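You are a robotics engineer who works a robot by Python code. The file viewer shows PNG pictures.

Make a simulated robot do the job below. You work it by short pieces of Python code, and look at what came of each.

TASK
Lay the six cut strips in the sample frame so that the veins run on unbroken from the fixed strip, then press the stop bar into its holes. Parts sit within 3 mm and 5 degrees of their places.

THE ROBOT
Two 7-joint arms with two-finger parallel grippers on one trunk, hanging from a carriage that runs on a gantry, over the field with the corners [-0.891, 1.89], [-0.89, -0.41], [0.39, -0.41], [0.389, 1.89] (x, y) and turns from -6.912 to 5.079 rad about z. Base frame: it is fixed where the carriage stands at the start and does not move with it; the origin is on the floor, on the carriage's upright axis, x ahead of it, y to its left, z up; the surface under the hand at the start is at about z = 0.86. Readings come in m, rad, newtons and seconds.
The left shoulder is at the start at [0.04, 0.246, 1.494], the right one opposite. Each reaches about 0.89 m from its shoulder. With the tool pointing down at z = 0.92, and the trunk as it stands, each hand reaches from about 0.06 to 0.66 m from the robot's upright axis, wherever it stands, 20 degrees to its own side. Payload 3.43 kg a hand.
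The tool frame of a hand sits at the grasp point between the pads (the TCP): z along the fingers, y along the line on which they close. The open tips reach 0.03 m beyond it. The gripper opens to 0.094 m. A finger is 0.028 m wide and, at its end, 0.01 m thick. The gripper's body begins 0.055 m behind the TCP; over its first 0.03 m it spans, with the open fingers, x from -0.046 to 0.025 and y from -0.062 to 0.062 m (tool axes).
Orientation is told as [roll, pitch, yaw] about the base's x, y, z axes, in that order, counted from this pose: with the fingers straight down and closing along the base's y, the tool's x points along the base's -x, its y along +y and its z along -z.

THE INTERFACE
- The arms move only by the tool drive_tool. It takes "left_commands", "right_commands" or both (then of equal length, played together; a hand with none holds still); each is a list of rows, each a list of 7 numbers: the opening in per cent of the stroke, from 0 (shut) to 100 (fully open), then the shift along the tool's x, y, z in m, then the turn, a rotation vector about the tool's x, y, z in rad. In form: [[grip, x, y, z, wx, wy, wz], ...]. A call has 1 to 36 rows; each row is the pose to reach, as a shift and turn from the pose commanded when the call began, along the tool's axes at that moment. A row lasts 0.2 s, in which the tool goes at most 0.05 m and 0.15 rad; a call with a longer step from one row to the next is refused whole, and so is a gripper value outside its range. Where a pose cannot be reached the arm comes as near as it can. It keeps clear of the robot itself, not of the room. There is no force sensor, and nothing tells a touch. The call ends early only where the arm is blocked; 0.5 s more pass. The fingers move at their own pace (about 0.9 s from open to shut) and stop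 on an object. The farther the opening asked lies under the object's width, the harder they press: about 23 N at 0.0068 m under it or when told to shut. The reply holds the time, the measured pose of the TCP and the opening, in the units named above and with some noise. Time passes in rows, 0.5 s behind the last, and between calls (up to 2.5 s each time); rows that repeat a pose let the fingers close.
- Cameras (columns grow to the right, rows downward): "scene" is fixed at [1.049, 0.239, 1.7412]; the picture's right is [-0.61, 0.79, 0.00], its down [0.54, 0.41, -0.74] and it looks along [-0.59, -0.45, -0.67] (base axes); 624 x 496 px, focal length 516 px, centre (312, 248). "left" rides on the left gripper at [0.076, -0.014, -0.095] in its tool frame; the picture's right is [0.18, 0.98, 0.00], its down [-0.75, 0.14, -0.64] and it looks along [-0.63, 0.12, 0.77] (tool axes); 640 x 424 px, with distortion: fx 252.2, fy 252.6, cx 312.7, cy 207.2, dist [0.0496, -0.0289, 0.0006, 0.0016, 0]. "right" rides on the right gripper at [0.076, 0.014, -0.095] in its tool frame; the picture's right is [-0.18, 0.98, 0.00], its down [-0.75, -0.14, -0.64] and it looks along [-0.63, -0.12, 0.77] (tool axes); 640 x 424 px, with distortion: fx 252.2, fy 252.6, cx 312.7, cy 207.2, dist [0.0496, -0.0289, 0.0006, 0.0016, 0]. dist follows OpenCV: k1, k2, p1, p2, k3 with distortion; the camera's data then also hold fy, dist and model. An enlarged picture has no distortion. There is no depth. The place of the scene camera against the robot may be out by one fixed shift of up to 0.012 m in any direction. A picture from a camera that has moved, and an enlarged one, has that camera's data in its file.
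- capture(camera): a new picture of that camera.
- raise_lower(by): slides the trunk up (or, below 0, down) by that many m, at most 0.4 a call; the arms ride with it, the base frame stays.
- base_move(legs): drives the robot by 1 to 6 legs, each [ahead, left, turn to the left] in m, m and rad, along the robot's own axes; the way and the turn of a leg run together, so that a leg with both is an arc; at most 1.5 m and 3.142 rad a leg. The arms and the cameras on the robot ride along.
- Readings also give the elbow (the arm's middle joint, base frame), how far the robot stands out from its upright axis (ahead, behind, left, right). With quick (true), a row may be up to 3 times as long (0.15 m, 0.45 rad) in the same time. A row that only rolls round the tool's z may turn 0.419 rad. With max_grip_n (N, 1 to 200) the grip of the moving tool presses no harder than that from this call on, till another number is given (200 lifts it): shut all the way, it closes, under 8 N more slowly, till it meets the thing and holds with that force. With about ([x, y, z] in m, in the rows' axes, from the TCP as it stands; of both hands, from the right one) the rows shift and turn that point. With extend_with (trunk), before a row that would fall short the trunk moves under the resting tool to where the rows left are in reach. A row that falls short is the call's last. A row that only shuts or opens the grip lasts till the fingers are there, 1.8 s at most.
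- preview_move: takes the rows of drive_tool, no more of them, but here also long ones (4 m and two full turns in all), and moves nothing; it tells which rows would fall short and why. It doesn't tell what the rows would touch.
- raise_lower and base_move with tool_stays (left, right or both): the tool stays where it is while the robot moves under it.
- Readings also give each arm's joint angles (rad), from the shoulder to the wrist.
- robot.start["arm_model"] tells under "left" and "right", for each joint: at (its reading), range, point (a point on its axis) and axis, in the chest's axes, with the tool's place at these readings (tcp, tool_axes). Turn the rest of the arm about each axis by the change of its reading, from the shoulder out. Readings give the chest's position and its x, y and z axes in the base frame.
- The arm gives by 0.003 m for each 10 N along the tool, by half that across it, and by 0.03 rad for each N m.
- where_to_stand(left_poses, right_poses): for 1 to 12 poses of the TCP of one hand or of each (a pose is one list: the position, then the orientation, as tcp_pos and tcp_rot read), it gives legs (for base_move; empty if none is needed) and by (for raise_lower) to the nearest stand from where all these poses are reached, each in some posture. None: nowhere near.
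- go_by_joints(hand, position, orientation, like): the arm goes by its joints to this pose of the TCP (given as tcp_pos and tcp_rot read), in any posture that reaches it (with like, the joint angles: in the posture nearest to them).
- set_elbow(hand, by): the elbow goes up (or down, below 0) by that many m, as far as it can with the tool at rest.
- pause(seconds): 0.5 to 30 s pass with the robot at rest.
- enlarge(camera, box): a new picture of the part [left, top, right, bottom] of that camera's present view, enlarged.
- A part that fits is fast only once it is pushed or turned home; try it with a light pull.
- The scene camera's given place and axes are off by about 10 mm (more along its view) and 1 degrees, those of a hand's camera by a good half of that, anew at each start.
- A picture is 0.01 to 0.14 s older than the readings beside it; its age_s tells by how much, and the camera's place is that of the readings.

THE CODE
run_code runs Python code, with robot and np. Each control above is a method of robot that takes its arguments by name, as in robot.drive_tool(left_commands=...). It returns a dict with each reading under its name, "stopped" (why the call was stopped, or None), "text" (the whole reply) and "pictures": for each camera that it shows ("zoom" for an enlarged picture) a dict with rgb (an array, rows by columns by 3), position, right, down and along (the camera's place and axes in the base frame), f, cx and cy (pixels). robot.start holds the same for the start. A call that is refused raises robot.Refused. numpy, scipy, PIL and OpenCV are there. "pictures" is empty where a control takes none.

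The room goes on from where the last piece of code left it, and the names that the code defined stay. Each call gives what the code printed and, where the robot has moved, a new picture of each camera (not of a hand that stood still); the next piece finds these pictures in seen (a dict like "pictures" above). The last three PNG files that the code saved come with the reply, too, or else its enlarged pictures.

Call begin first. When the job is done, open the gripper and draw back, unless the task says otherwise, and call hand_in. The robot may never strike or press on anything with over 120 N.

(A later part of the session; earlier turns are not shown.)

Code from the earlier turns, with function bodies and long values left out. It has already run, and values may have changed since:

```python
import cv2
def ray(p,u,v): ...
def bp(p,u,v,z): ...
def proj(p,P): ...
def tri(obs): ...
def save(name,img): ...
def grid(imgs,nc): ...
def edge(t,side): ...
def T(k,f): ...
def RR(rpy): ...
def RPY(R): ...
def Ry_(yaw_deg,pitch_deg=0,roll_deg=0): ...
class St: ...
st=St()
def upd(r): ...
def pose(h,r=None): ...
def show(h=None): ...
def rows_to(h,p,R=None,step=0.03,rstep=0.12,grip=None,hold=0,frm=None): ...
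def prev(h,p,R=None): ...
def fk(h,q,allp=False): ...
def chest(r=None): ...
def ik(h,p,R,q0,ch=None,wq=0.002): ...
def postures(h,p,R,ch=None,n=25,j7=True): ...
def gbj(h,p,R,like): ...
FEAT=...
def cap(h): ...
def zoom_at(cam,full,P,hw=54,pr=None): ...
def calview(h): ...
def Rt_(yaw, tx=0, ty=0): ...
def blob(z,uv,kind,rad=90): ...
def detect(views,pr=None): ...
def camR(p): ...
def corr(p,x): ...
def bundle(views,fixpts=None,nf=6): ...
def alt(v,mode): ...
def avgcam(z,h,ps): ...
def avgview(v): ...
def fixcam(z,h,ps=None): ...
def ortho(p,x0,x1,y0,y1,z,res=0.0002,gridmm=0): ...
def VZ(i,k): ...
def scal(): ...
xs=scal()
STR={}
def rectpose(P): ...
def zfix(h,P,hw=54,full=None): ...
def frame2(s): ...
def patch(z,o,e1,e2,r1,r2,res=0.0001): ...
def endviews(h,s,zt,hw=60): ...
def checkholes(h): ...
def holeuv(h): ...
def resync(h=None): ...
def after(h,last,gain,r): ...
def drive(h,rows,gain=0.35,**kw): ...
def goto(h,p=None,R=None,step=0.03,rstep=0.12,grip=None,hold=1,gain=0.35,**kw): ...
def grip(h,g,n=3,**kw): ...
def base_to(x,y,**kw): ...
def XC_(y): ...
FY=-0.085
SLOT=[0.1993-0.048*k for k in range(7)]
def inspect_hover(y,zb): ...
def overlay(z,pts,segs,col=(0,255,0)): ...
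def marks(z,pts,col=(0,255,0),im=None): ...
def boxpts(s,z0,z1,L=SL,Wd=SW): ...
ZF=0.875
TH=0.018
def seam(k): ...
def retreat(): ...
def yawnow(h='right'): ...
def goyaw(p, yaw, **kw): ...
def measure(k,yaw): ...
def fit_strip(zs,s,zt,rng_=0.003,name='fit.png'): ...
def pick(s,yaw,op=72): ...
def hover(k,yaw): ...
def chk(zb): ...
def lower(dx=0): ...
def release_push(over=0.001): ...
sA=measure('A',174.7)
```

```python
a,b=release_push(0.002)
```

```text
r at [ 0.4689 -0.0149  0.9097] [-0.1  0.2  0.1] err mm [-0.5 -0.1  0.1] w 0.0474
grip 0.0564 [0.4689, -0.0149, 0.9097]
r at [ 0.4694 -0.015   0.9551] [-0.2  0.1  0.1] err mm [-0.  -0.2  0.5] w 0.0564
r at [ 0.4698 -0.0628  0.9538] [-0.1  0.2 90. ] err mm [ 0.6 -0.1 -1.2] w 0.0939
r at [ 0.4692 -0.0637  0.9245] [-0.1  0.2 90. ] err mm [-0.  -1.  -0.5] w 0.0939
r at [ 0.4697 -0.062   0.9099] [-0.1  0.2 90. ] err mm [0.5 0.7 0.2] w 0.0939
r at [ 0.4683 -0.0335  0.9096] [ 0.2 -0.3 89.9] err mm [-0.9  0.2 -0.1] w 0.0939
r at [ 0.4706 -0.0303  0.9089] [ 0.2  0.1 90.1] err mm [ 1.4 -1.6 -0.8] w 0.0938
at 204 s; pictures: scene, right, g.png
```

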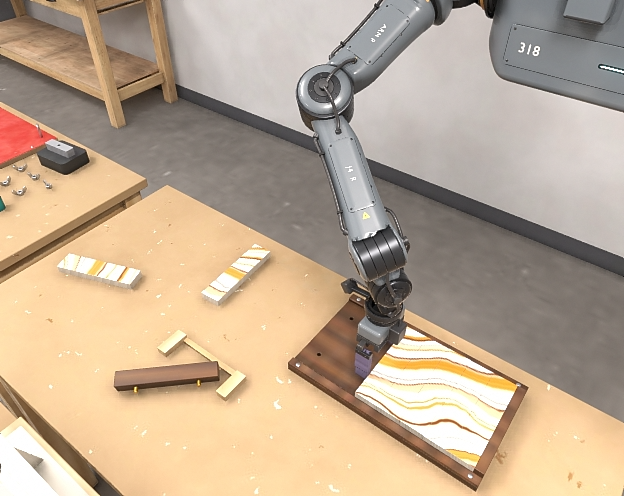

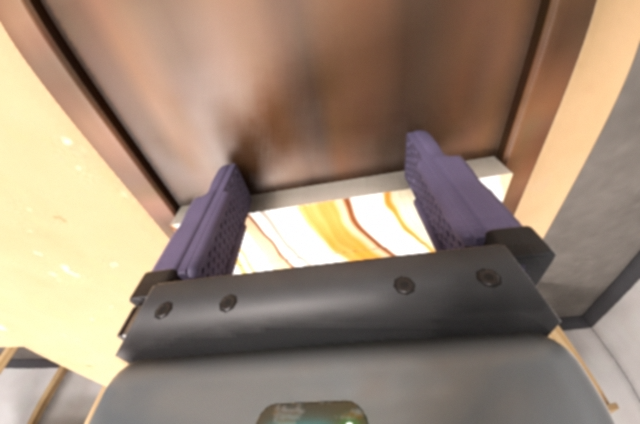

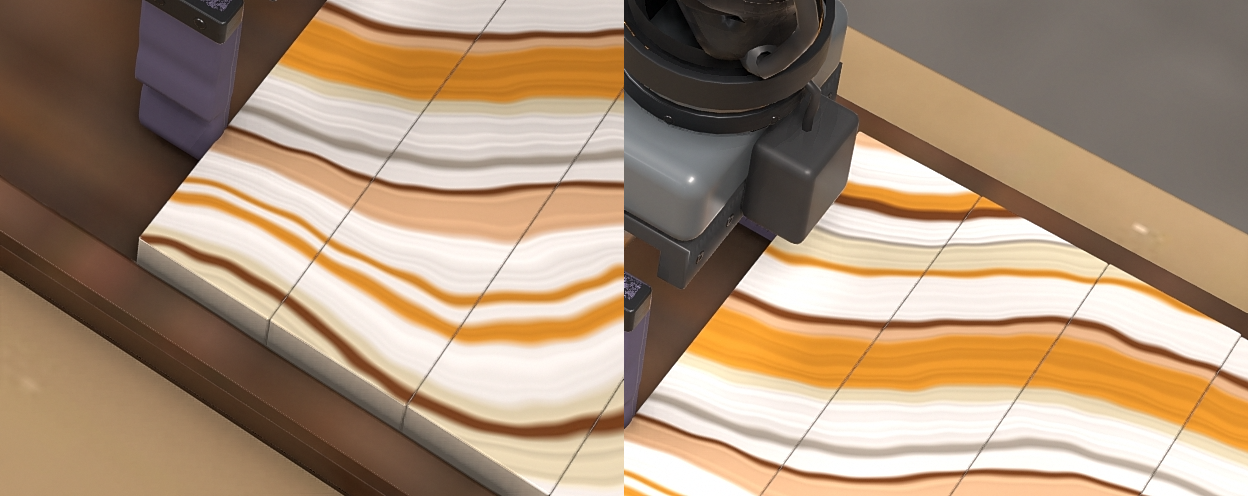

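```python
retreat()
goto('right',[0.44,-0.16,1.02],step=0.04)
base_to(0.24,-0.26)
STR['F'][:2]+=[-0.001,-0.005]
sF=measure('F',110.0); show('right')
```

```text
r at [ 0.4699 -0.0366  0.9102] [ 0.2 -0.2 89.8] err mm [0.7 0.1 0.5] w 0.0939
r at [ 0.4692 -0.0414  1.0101] [ 0.2 -0.2 89.8] err mm [-0.1 -0.7  0.4] w 0.0939
r at [ 0.4422 -0.1596  1.02  ] [ 0.2 -0.2 89.8] err mm [2.2 0.4 0. ] w 0.0939
chest [0.2395, -0.2579, 1.4993] [0.2404, -0.2558, -0.003]
r at [ 0.6659 -0.7395  1.0215] [  0.2   0.1 110.2] err mm [0.5 0.7 1.5] w 0.0939
len 0.1992 w 0.0477 0.0476 -> [  0.6508  -0.6979 -70.2833]
right [ 0.6659 -0.7395  1.0215] [  0.17   0.06 110.18] w 0.0939 q [1.326, 1.134, -1.93, 1.48, -0.986, -0.054, -0.009]
at 213 s; pictures: scene, right, left, fit.png
```

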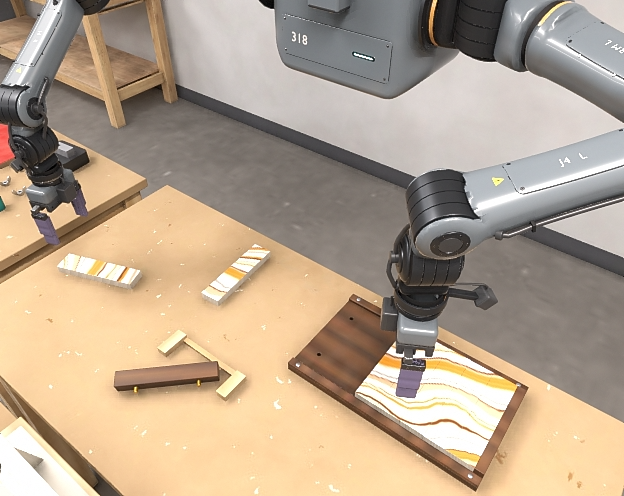

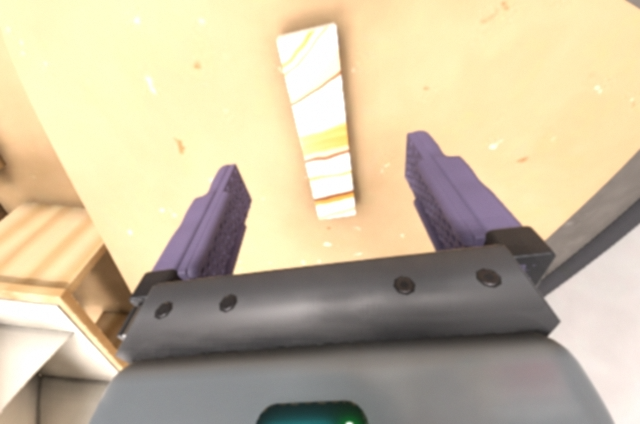

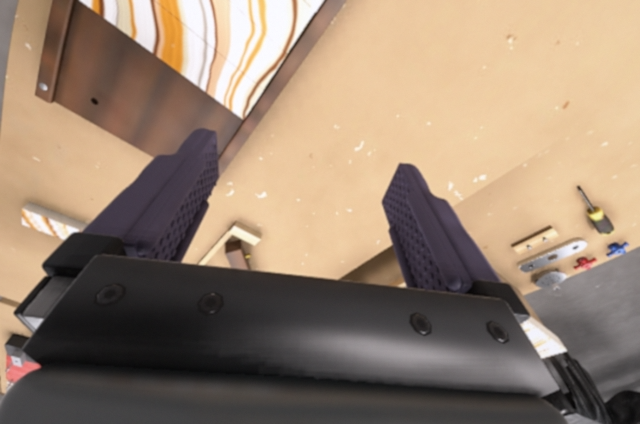

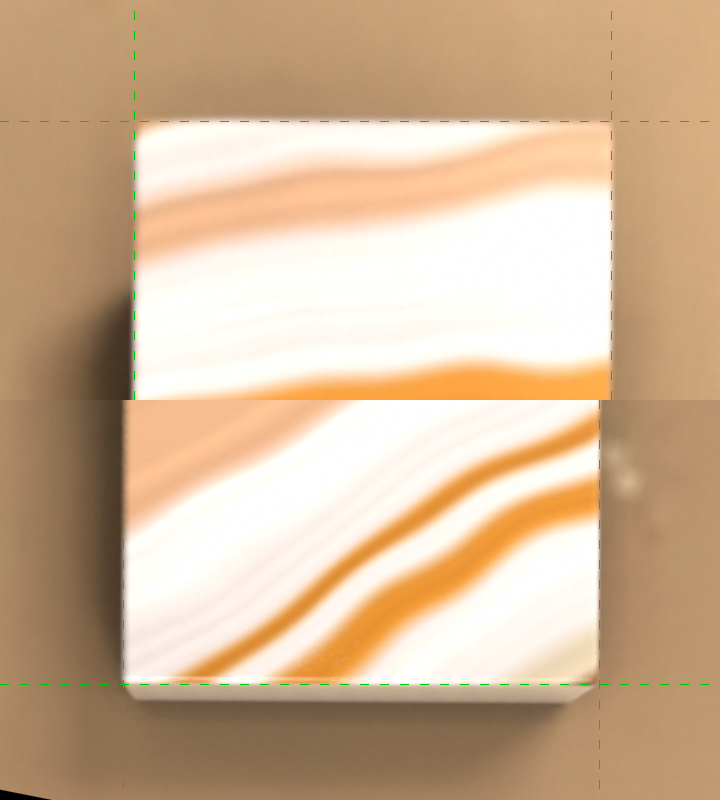

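```python
pick(sF,sF[2]+180)
goyaw([0.65,-0.50,0.99],180,step=0.03,rstep=0.1)
base_to(0.04,0.08)
hover(5,180)
```

```text
r at [ 0.6516 -0.6982  0.9361] [ -0.2  -0.1 109.7] err mm [ 0.8 -0.3  1.1] w 0.068
r at [ 0.6516 -0.6976  0.9136] [ -0.2  -0.1 109.7] err mm [ 0.8  0.3 -1.4] w 0.068
r at [ 0.6494 -0.6971  0.896 ] [ -0.2  -0.1 109.7] err mm [-1.4  0.8  0. ] w 0.068
grip 0.0474 [0.6499, -0.6967, 0.8962]
r at [ 0.6508 -0.6973  0.9696] [  0.2   0.  109.7] err mm [ 0.   0.6 -0.4] w 0.0474
r at [ 0.6497 -0.4996  0.9904] [  0.3  -0.2 179.9] err mm [-0.3  0.4  0.4] w 0.0474
chest [0.0411, 0.0812, 1.4976] [0.0407, 0.0821, 0.001]
r at [ 0.4708 -0.0643  0.9636] [ -0.1   0.2 179.9] err mm [ 1.7 -1.6 -1.4] w 0.0474
r at [ 0.4691 -0.0631  0.9251] [  -0.1    0.1 -180. ] err mm [-0.  -0.4  2. ] w 0.0474
at 228 s; pictures: scene, right, left, g.png
```

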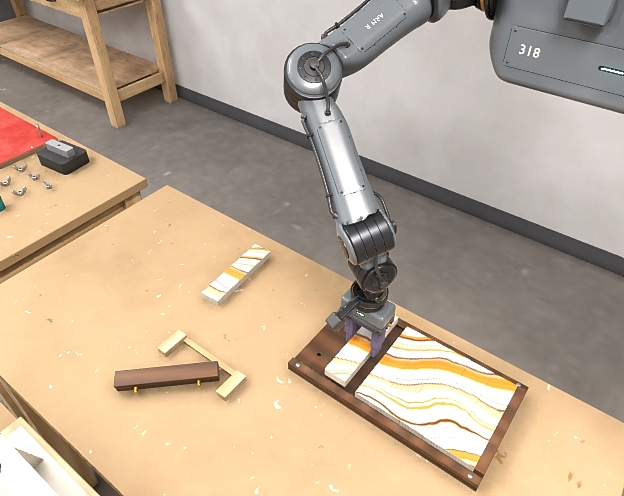

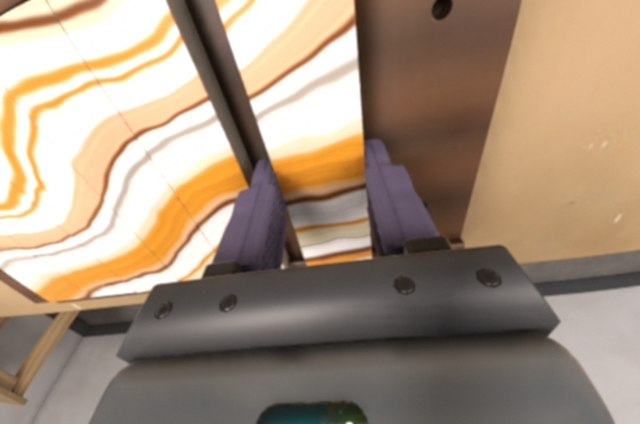

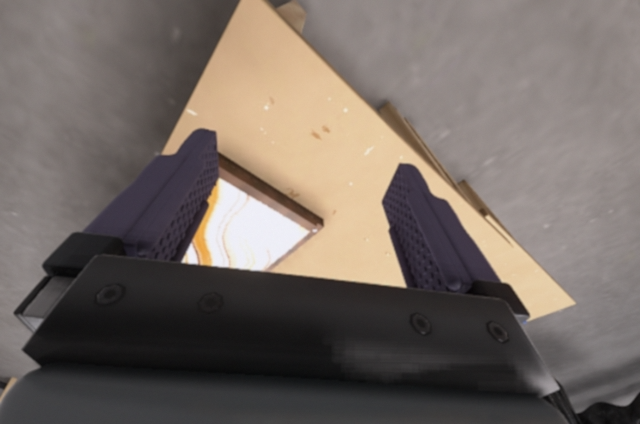

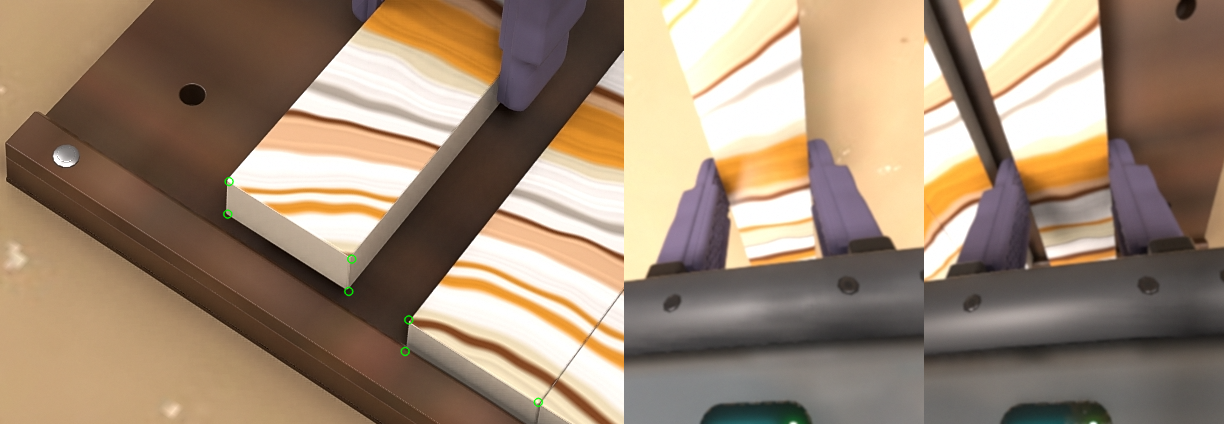

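```python
lower(0.0)
```

```text
r at [ 0.469  -0.0634  0.914 ] [  0.    0.6 180. ] err mm [-0.1 -0.7  3.7] w 0.0474
at 229 s; pictures: scene, right, g.png
```

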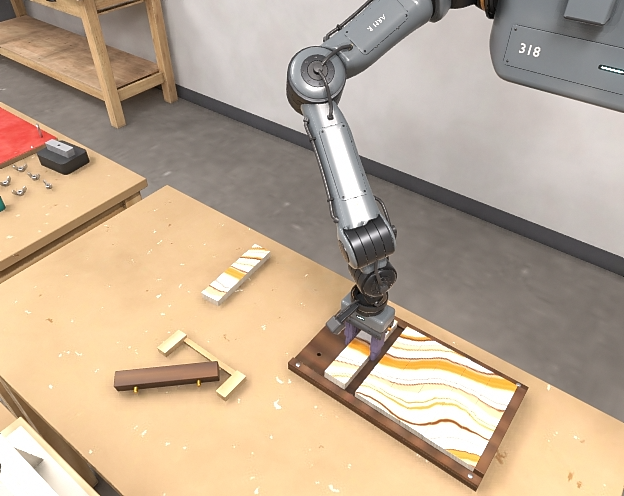

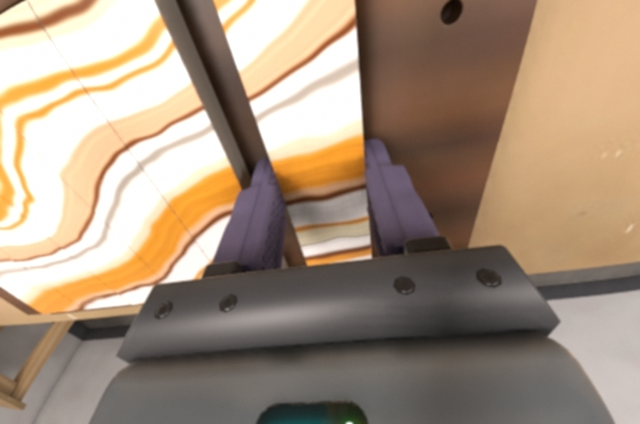

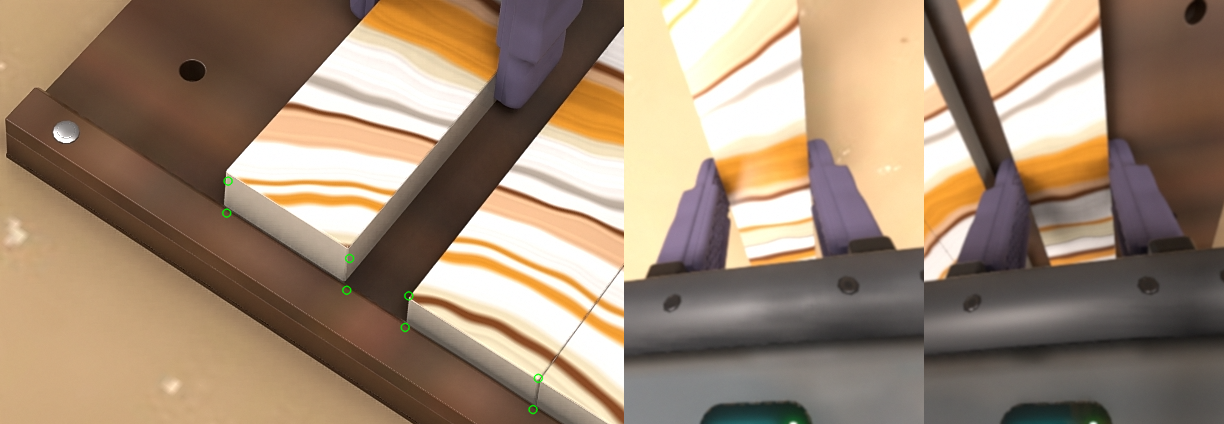

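```python
goto('right',[XC_(st.y)-0.0011,st.y,0.917],Ry_(st.yaw),step=0.003,gain=0.0)
lower(-0.0011)
```

```text
r at [ 0.4683 -0.0636  0.9175] [  0.    0.1 179.9] err mm [ 0.3 -0.9  0.5] w 0.0474
r at [ 0.4683 -0.0635  0.9113] [  0.1  -0.6 179.7] err mm [ 0.3 -0.8  1. ] w 0.0474
at 231 s; pictures: scene, g.png
```

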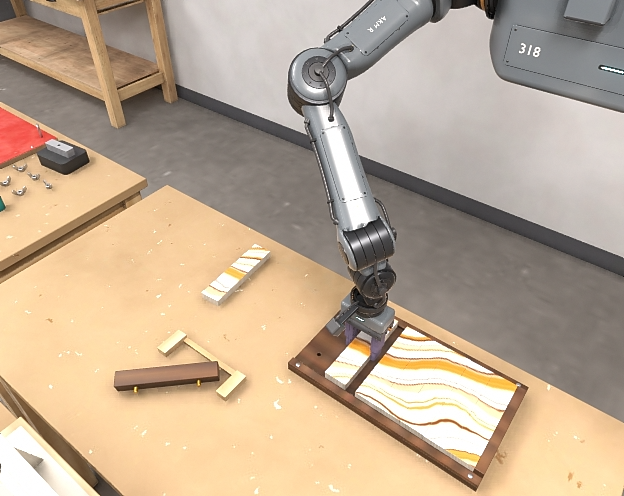

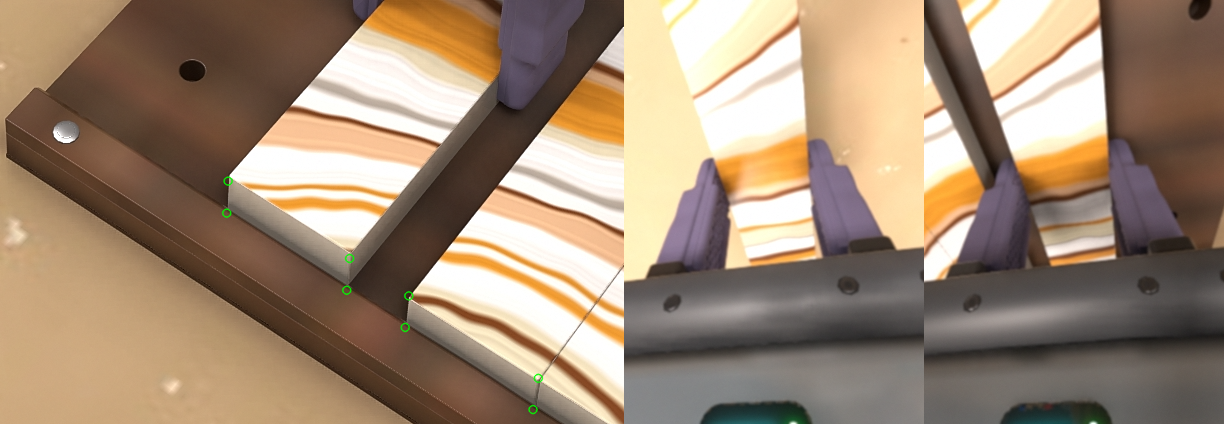

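```python
b=zfix('scene',np.array([0.37,st.y+0.01,0.885]),52)
P=boxpts([XC_(st.y),st.y,FY],ZF,ZF+TH)+boxpts([XC_(st.y),SLOT[st.k-1],FY],ZF,ZF+TH)
save('g.png',marks(b,P))
```

```text
at 231 s; pictures: g.png
```

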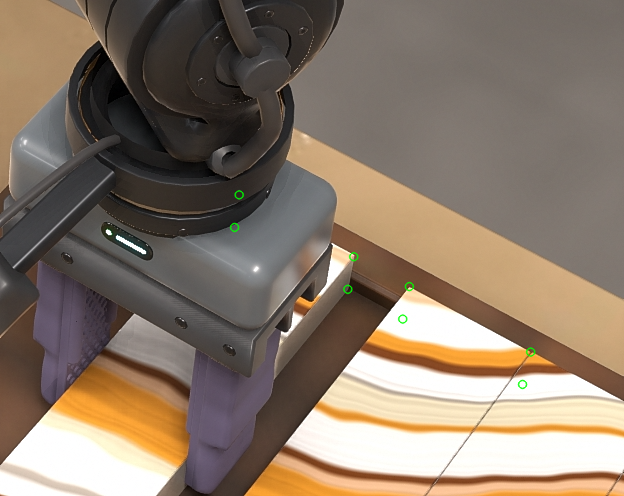

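```python
grip('right',60,3)
goto('right',st.cmd['right'][0]+[0,0,0.045],step=0.015)
y=st.y; yp=y-0.048
goto('right',[XC_(y),yp,0.955],Ry_(90+FY),grip=100,rstep=0.14)
full=cap('scene')
a=zfix('scene',np.array([0.569,y+0.01,0.885]),52,full); b=zfix('scene',np.array([0.37,y+0.01,0.885]),52,full)
save('g.png',np.hstack([marks(a,P),marks(b,P)]))
```

```text
grip 0.0566 [0.4674, -0.0628, 0.9102]
r at [ 0.468  -0.0637  0.9553] [ -0.3  -0.1 179.9] err mm [-0.1 -0.9 -0.1] w 0.0566
r at [ 0.4695 -0.1103  0.9553] [ 0.2 -0.1 89.7] err mm [0.4 0.4 0.3] w 0.0937
at 237 s; pictures: scene, right, g.png
```

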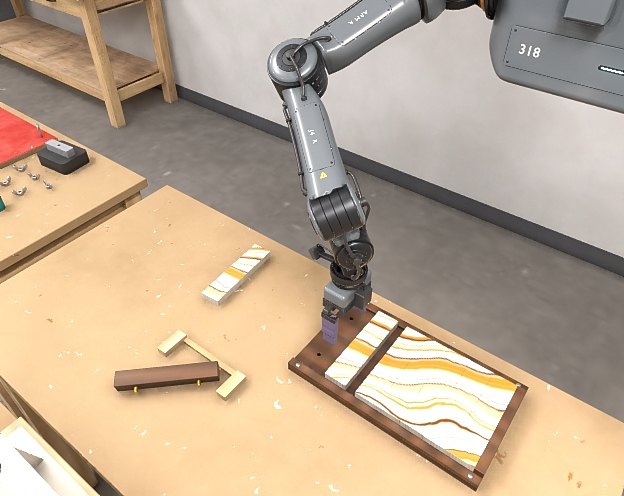

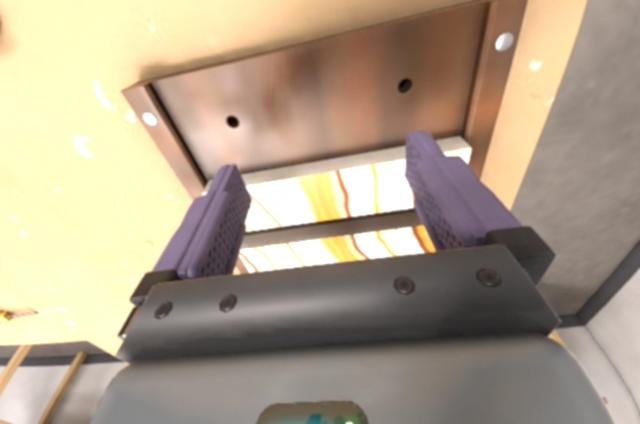

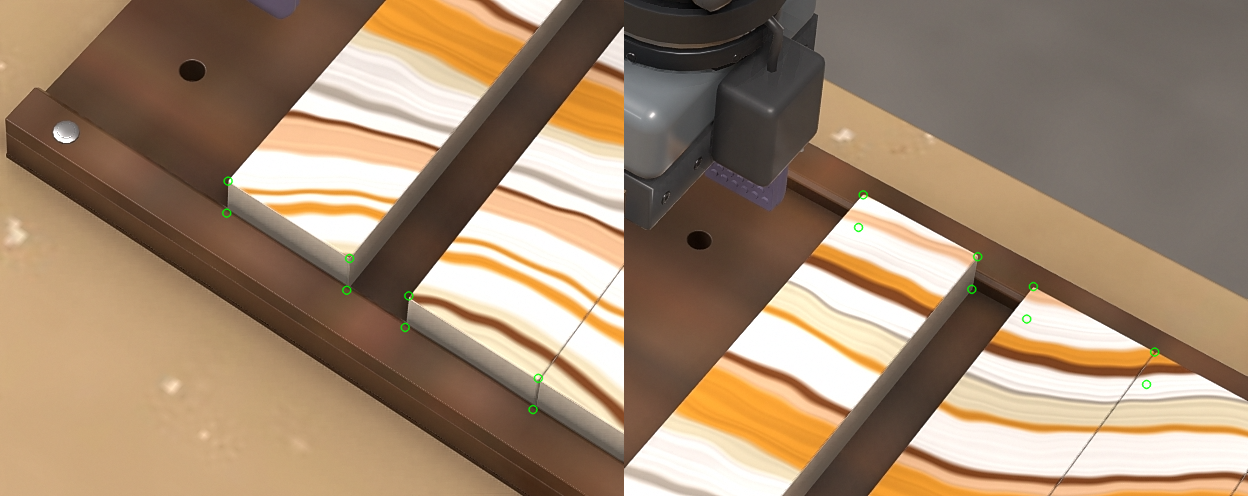

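```python
def push(over=0.002):
    y=st.y;k=st.k; yp=y-0.048
    goto('right',[XC_(y),yp,0.925],Ry_(90+FY),step=0.012)
    goto('right',[XC_(y),yp,0.9097],Ry_(90+FY),step=0.006)
    goto('right',[XC_(y),SLOT[k]-0.038-0.003,0.9097],Ry_(90+FY),step=0.004,gain=0.1,hold=0)
    goto('right',[XC_(y),SLOT[k]-0.038+over,0.9097],Ry_(90+FY),step=0.0015,gain=0)
    return seam(k)
a,b=push()
```

```text
r at [ 0.4695 -0.1104  0.9224] [ 0.2 -0.1 89.8] err mm [ 0.4  0.3 -2.6] w 0.0937
r at [ 0.47   -0.1102  0.91  ] [-0.2  0.4 89.8] err mm [0.9 0.5 0.3] w 0.0937
r at [ 0.4687 -0.0824  0.9112] [-0.2  0.4 89.8] err mm [-0.4 -0.7  1.5] w 0.0937
r at [ 0.4692 -0.0796  0.9099] [ 0.3 -0.1 90. ] err mm [ 0.1 -2.9  0.2] w 0.0937
at 242 s; pictures: scene, right, g.png
```

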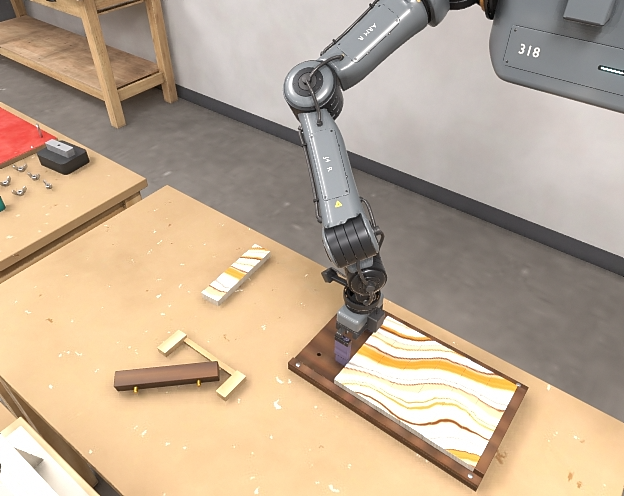

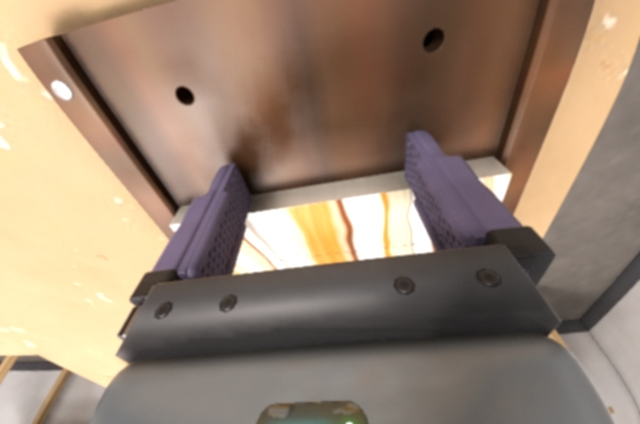

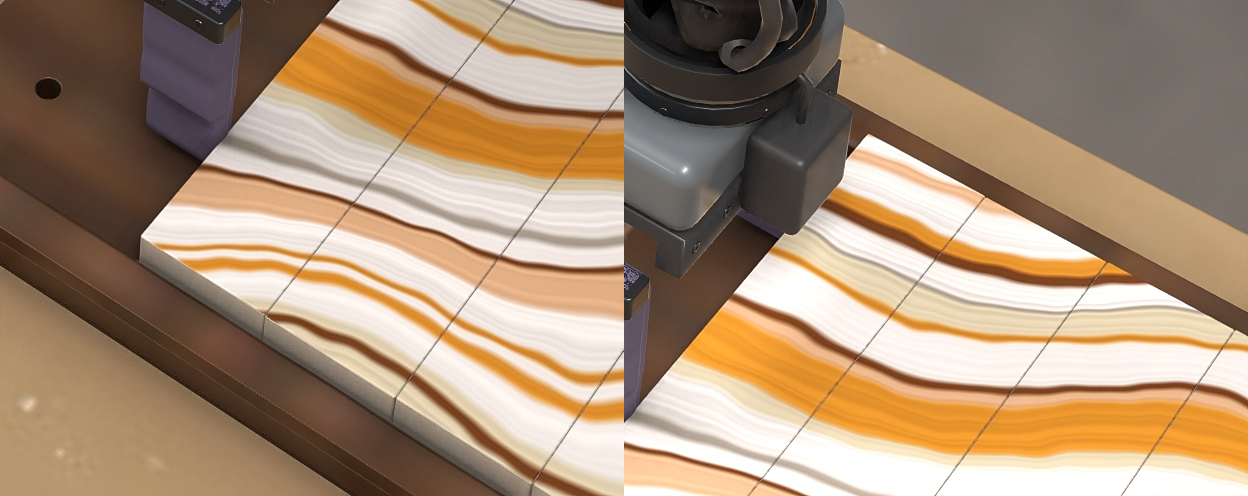

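```python
retreat()
STR['C'][:2]+=[-0.001,-0.003]
sC=measure('C',4.0); show('right')
```

```text
r at [ 0.4691 -0.0838  0.9095] [ 0.2 -0.2 89.9] err mm [-0.   0.9 -0.2] w 0.0937
r at [ 0.4687 -0.0882  1.0102] [ 0.1 -0.2 89.8] err mm [-0.4  0.4  0.5] w 0.0937
r at [ 0.4114 -0.4329  1.0189] [ 0.2 -0.1  4. ] err mm [ 1.  -2.2 -1.1] w 0.0937
len 0.1993 w 0.0477 0.0477 -> [ 0.4544 -0.4272  3.9222]
right [ 0.4114 -0.4329  1.0189] [ 0.17 -0.11  4.01] w 0.0937 q [0.993, 1.323, -1.541, 1.58, -1.035, -0.134, 1.712]
at 247 s; pictures: scene, right, fit.png
```

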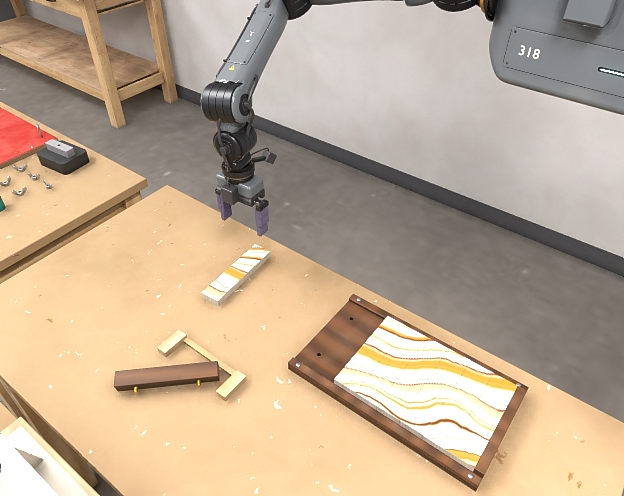

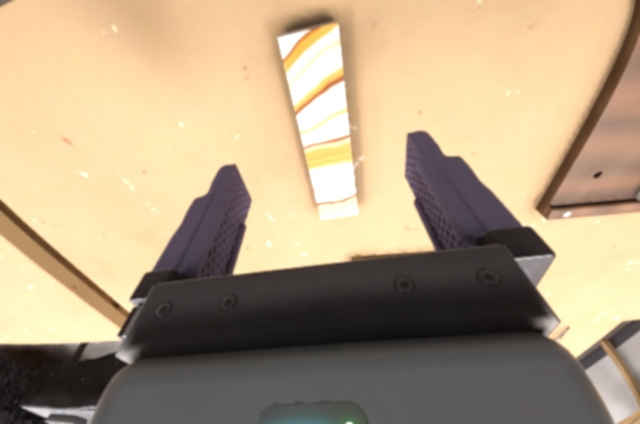

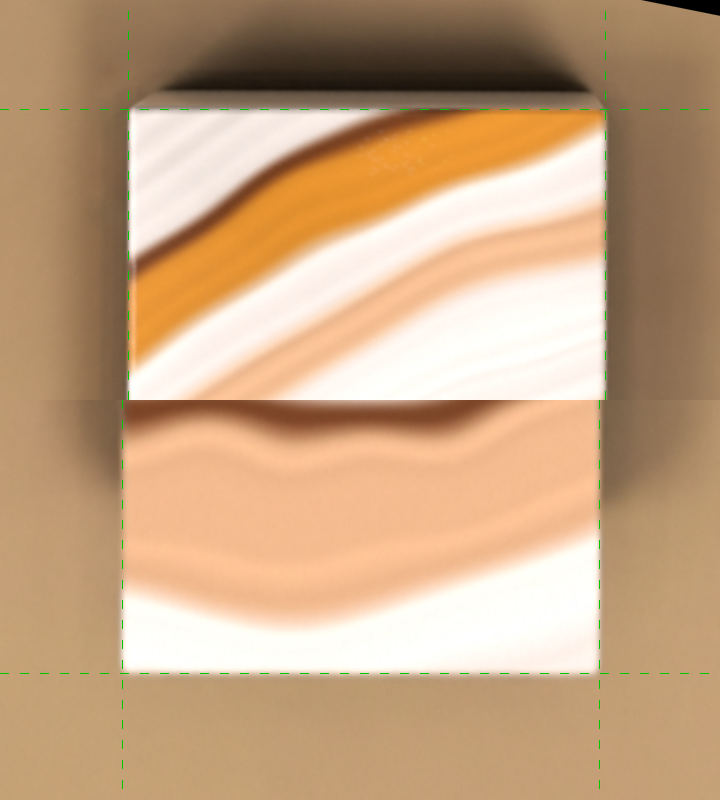

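```python
pick(sC,sC[2])
hover(6,0)
```

```text
r at [ 0.4539 -0.429   0.9357] [-0.1 -0.1  4.1] err mm [-0.5 -1.8  0.7] w 0.0678
r at [ 0.4546 -0.4253  0.9139] [-0.1 -0.2  4.1] err mm [ 0.2  1.9 -1.1] w 0.0678
r at [ 0.4551 -0.4279  0.8967] [-0.3  0.3  4.1] err mm [ 0.7 -0.7  0.7] w 0.0678
grip 0.0472 [0.4552, -0.4278, 0.8968]
r at [ 0.4543 -0.4261  0.9717] [-0.3  0.2  4. ] err mm [-0.1  1.1  1.7] w 0.0472
r at [ 0.4693 -0.1127  0.9663] [ 0.1  0.  -0.1] err mm [ 0.2 -2.   1.3] w 0.0472
r at [ 0.4681 -0.1091  0.9224] [-0.1  0.  -0.1] err mm [-1.   1.6 -1.1] w 0.0472
at 258 s; pictures: scene, right, g.png
```

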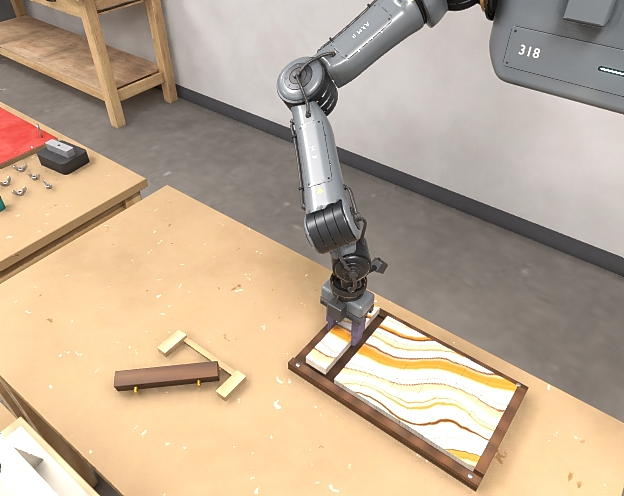

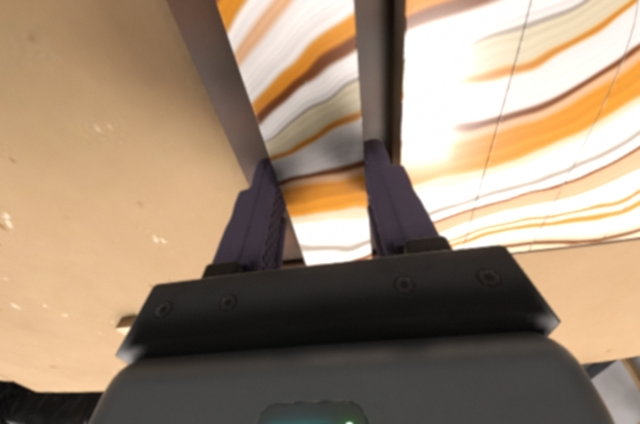

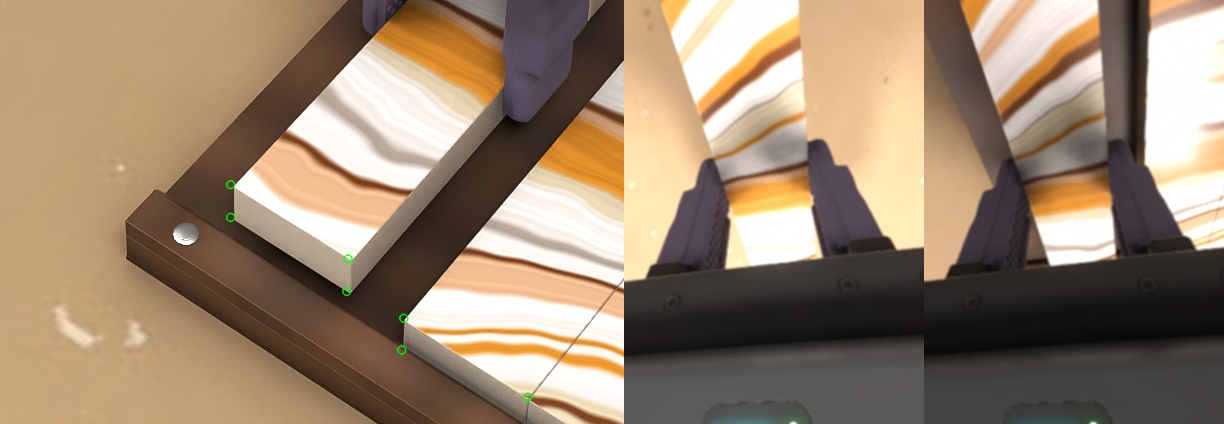

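```python
lower(-0.0002)
```

```text
r at [ 0.4691 -0.1107  0.9122] [ 0.1  0.1 -0. ] err mm [0.2 0.  1.5] w 0.0472
at 260 s; pictures: scene, right, g.png
```

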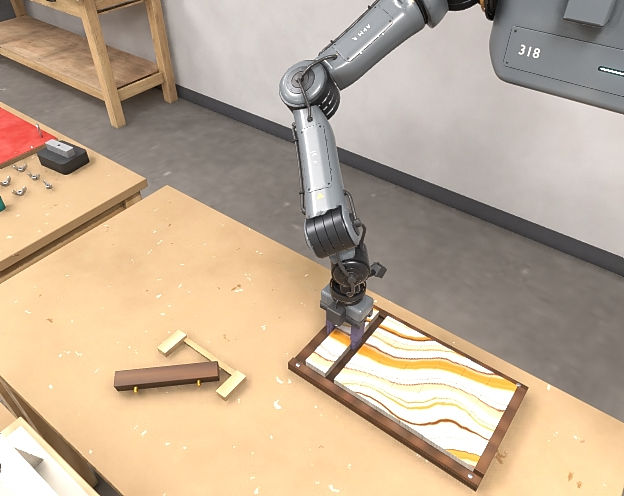

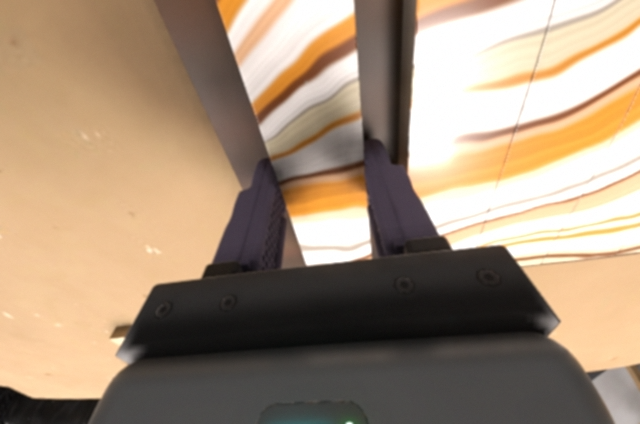

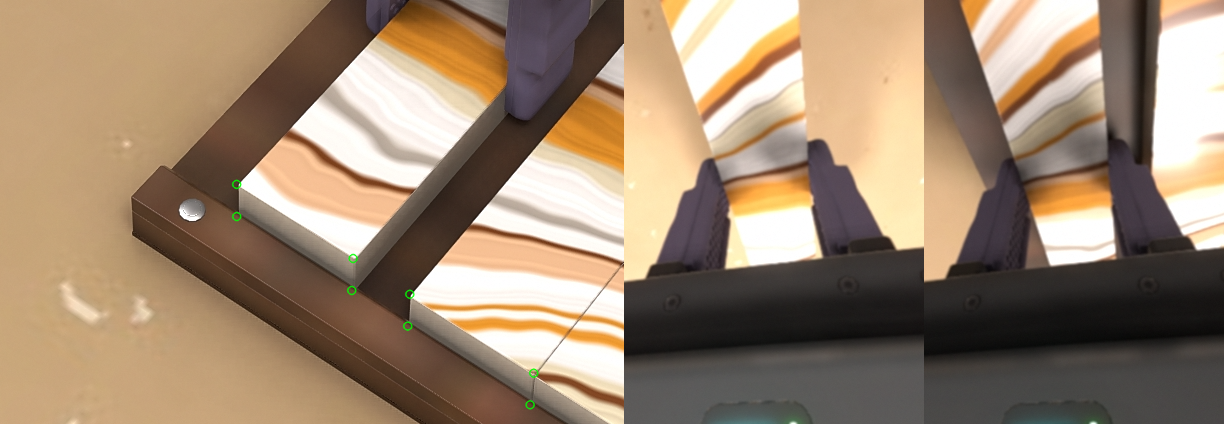

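```python
a,b=release_push(0.002)
```

```text
r at [ 0.4689 -0.1106  0.9119] [ 0.1  0.1 -0. ] err mm [0.  0.1 1.8] w 0.0472
grip 0.0563 [0.4689, -0.1106, 0.9119]
r at [ 0.4693 -0.1089  0.9554] [ 0.1  0.1 -0. ] err mm [0.4 1.8 0.3] w 0.0563
r at [ 0.4696 -0.1583  0.9559] [ 0.   0.1 90. ] err mm [0.5 0.4 0.9] w 0.094
r at [ 0.4703 -0.1589  0.926 ] [-0.   0.2 89.8] err mm [ 1.2 -0.2  1. ] w 0.094
r at [ 0.4699 -0.1587  0.9089] [ 0.1  0.2 89.8] err mm [ 0.8  0.  -0.8] w 0.094
r at [ 0.4689 -0.1303  0.911 ] [-0.   0.2 89.8] err mm [-0.2 -0.6  1.3] w 0.094
r at [ 0.4692 -0.1257  0.9104] [-0.1  0.1 90. ] err mm [ 0.1 -1.   0.7] w 0.0939
at 270 s; pictures: scene, right, g.png
```

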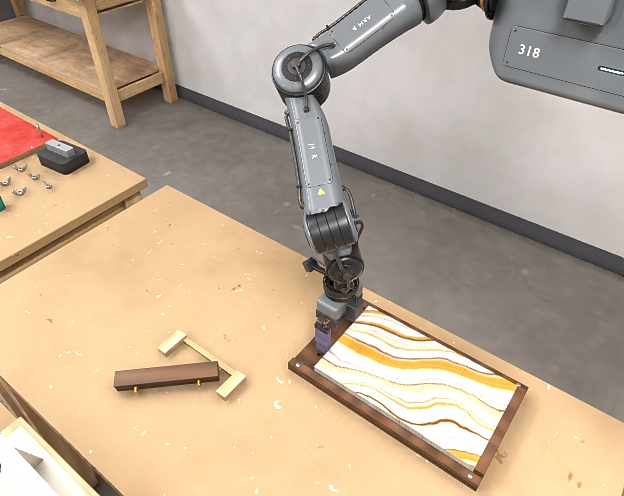

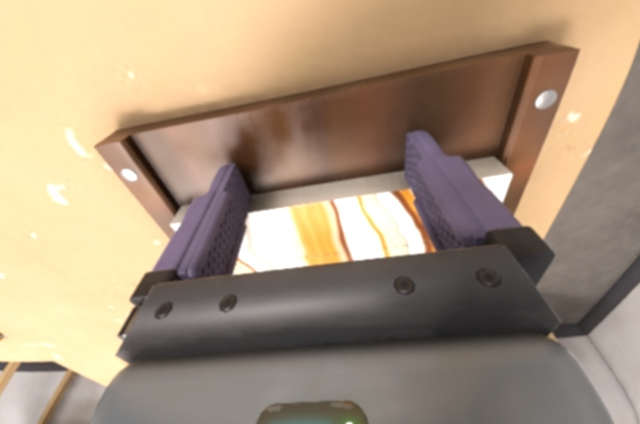

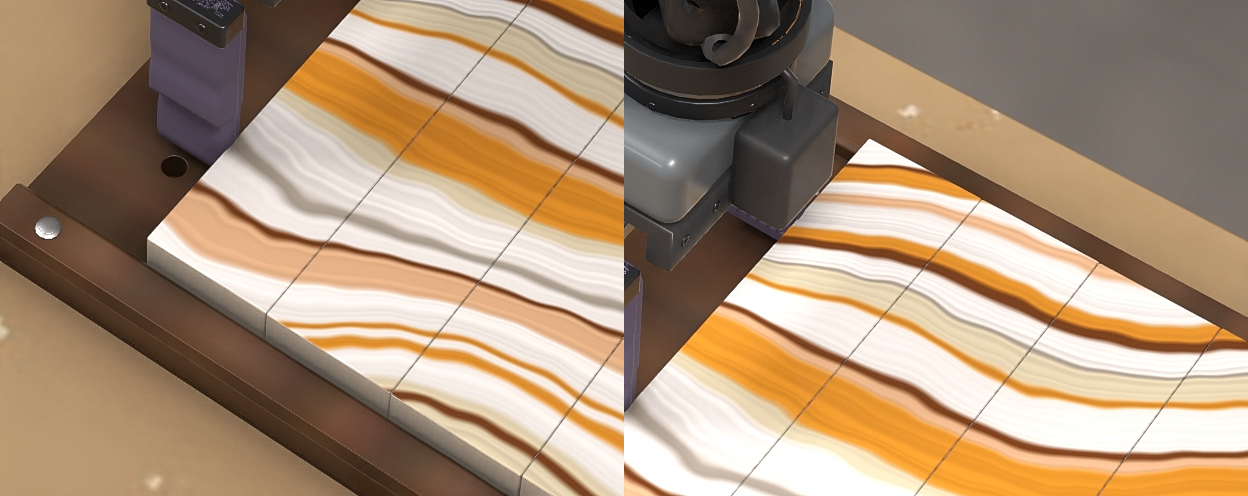

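```python
retreat()
goto('right',[0.469,-0.15,0.99],Ry_(100),step=0.03)
full=cap('right')
zh=[zfix('right',np.array([x,-0.125,0.88]),70,full) for x in (0.40,0.54)]
checkholes('right')
zb=corr(robot.enlarge(camera='scene',box=[105,315,255,420])['pictures']['zoom'],xs)
for zt in (0.881,0.891):
    P=np.array([bp(zb,u,v,zt) for u,v in [(469,222),(472,284),(37,329),(42,264)]])
    print(zt,P, rectpose(P), np.linalg.norm(P[0]-P[1]),np.linalg.norm(P[1]-P[2]))
print('rest',[bp(zb,u,v,0.875) for u,v in [(307,91),(341,116),(251,191),(218,165),(548,260),(589,287),(500,375),(463,345)]])
save('g.png',np.hstack([z['rgb'] for z in zh]))
```

```text
r at [ 0.468  -0.1335  0.91  ] [-0.1  0.1 89.9] err mm [-1.1 -0.8  0.3] w 0.094
r at [ 0.4699 -0.1382  1.0092] [-0.1  0.1 89.9] err mm [ 0.9 -1.4 -0.5] w 0.094
r at [ 0.4681 -0.1491  0.9891] [  0.2   0.1 100. ] err mm [-0.9  0.9 -0.9] w 0.094
h1 err mm [0.2 0.2 0. ]
h2 err mm [ 0.3 -0.1  0. ]
0.881 [[ 0.67   -0.2783  0.881 ]
 [ 0.6943 -0.2523  0.881 ]
 [ 0.8329 -0.3941  0.881 ]
 [ 0.8093 -0.4216  0.881 ]] [  0.7516  -0.3366 -45.7308] 0.03553922798948803 0.19837994486674693
0.891 [[ 0.6745 -0.2723  0.891 ]
 [ 0.6984 -0.2466  0.891 ]
 [ 0.8355 -0.3868  0.891 ]
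 [ 0.8122 -0.4139  0.891 ]] [  0.7551  -0.3299 -45.7308] 0.03512668245605224 0.19607711599825767
rest [array([ 0.6598, -0.4052,  0.875 ]), array([ 0.6603, -0.3793,  0.875 ]), array([ 0.719 , -0.3799,  0.875 ]), array([ 0.7184, -0.405 ,  0.875 ]), array([ 0.6601, -0.2364,  0.875 ]), array([ 0.6595, -0.2106,  0.875 ]), array([ 0.7189, -0.211 ,  0.875 ]), array([ 0.7179, -0.2356,  0.875 ])]
at 273 s; pictures: scene, right, g.png
```

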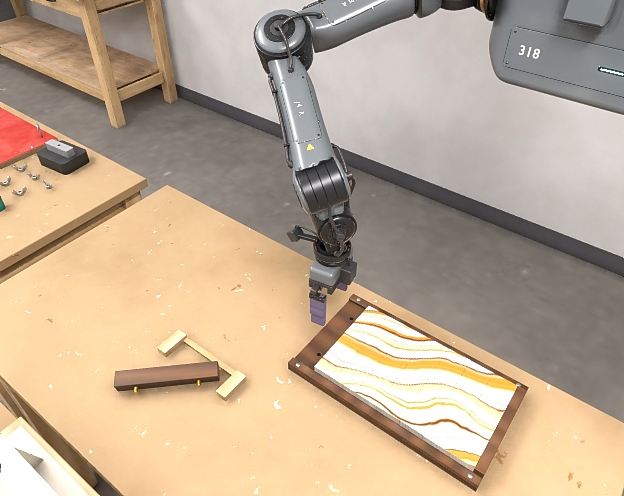

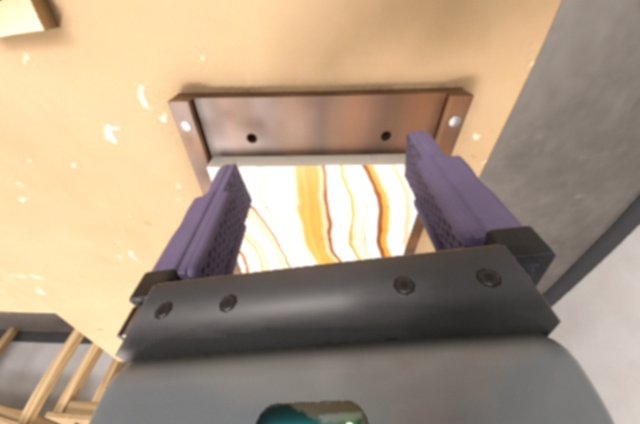

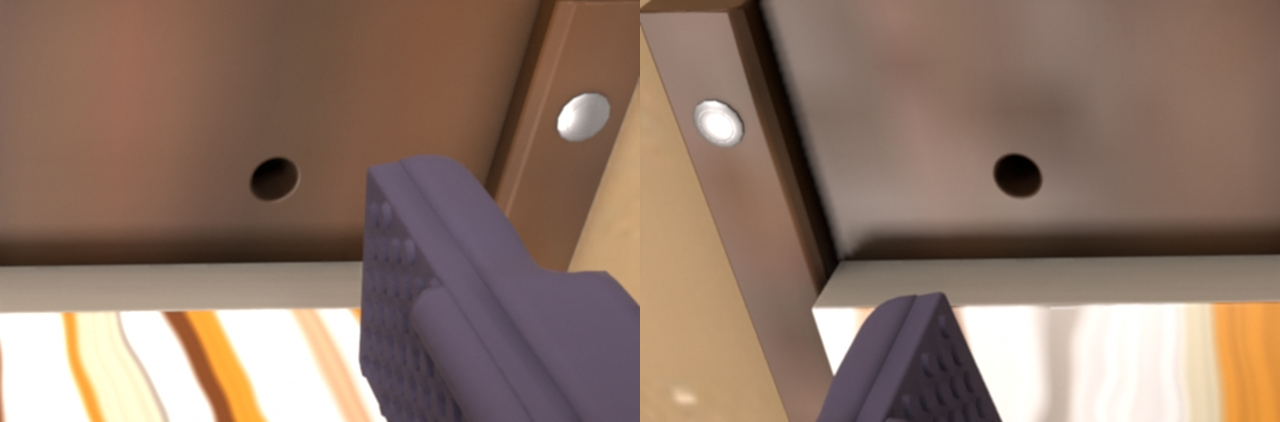

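```python
for z,(u,v),(u2,v2) in zip(zh,[(275,263),(1017-640,257)],[(275,309),(1017-640,303)]):
    print('strip edge',bp(z,u,v,ZF),bp(z,u2,v2,ZF+TH))
for z,k in zip(zh,('h1','h2')):
    el=blob(z,proj(z,FEAT[k]),'h'); pts=cv2.ellipse2Poly((int(el[0][0]*100),int(el[0][1]*100)),(int(el[1][0]*50),int(el[1][1]*50)),int(el[2]),0,360,10)/100
    Q=np.array([bp(z,u,v,ZF) for u,v in pts]); print(k,Q[:-1].mean(0),np.ptp(Q,axis=0))
goto('right',[0.47,-0.20,1.05],Ry_(134),step=0.03)
base_to(0.32,-0.05)
sBar=np.array([0.754,-0.335,-45.8])
a_=np.radians(134.2)
goto('right',[sBar[0]-0.045*np.cos(a_),sBar[1]-0.045*np.sin(a_),1.03],Ry_(134.2))
full=cap('right'); e1,e2=frame2(sBar)
zb1=[zfix('right',np.array([sBar[0],sBar[1],0.885])+t*e1,70,full) for t in (-0.075,0.075)]
save('g.png',np.hstack([z['rgb'] for z in zb1]))
```

```text
strip edge [ 0.4066 -0.1116  0.875 ] [ 0.4105 -0.1118  0.893 ]
strip edge [ 0.5324 -0.1125  0.875 ] [ 0.5291 -0.1125  0.893 ]
h1 [ 0.4101 -0.1299  0.875 ] [0.0083 0.0083 0.    ]
h2 [ 0.5292 -0.1303  0.875 ] [0.0088 0.0086 0.    ]
r at [ 0.471  -0.1996  1.0508] [ -0.2  -0.2 134.1] err mm [1.  0.4 0.8] w 0.094
chest [0.32, -0.0523, 1.497] [0.3196, -0.0526, 0.003]
r at [ 0.7863 -0.3684  1.0308] [ -0.2  -0.2 134.1] err mm [ 0.9 -1.1  0.8] w 0.094
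at 279 s; pictures: scene, right, left, g.png
```

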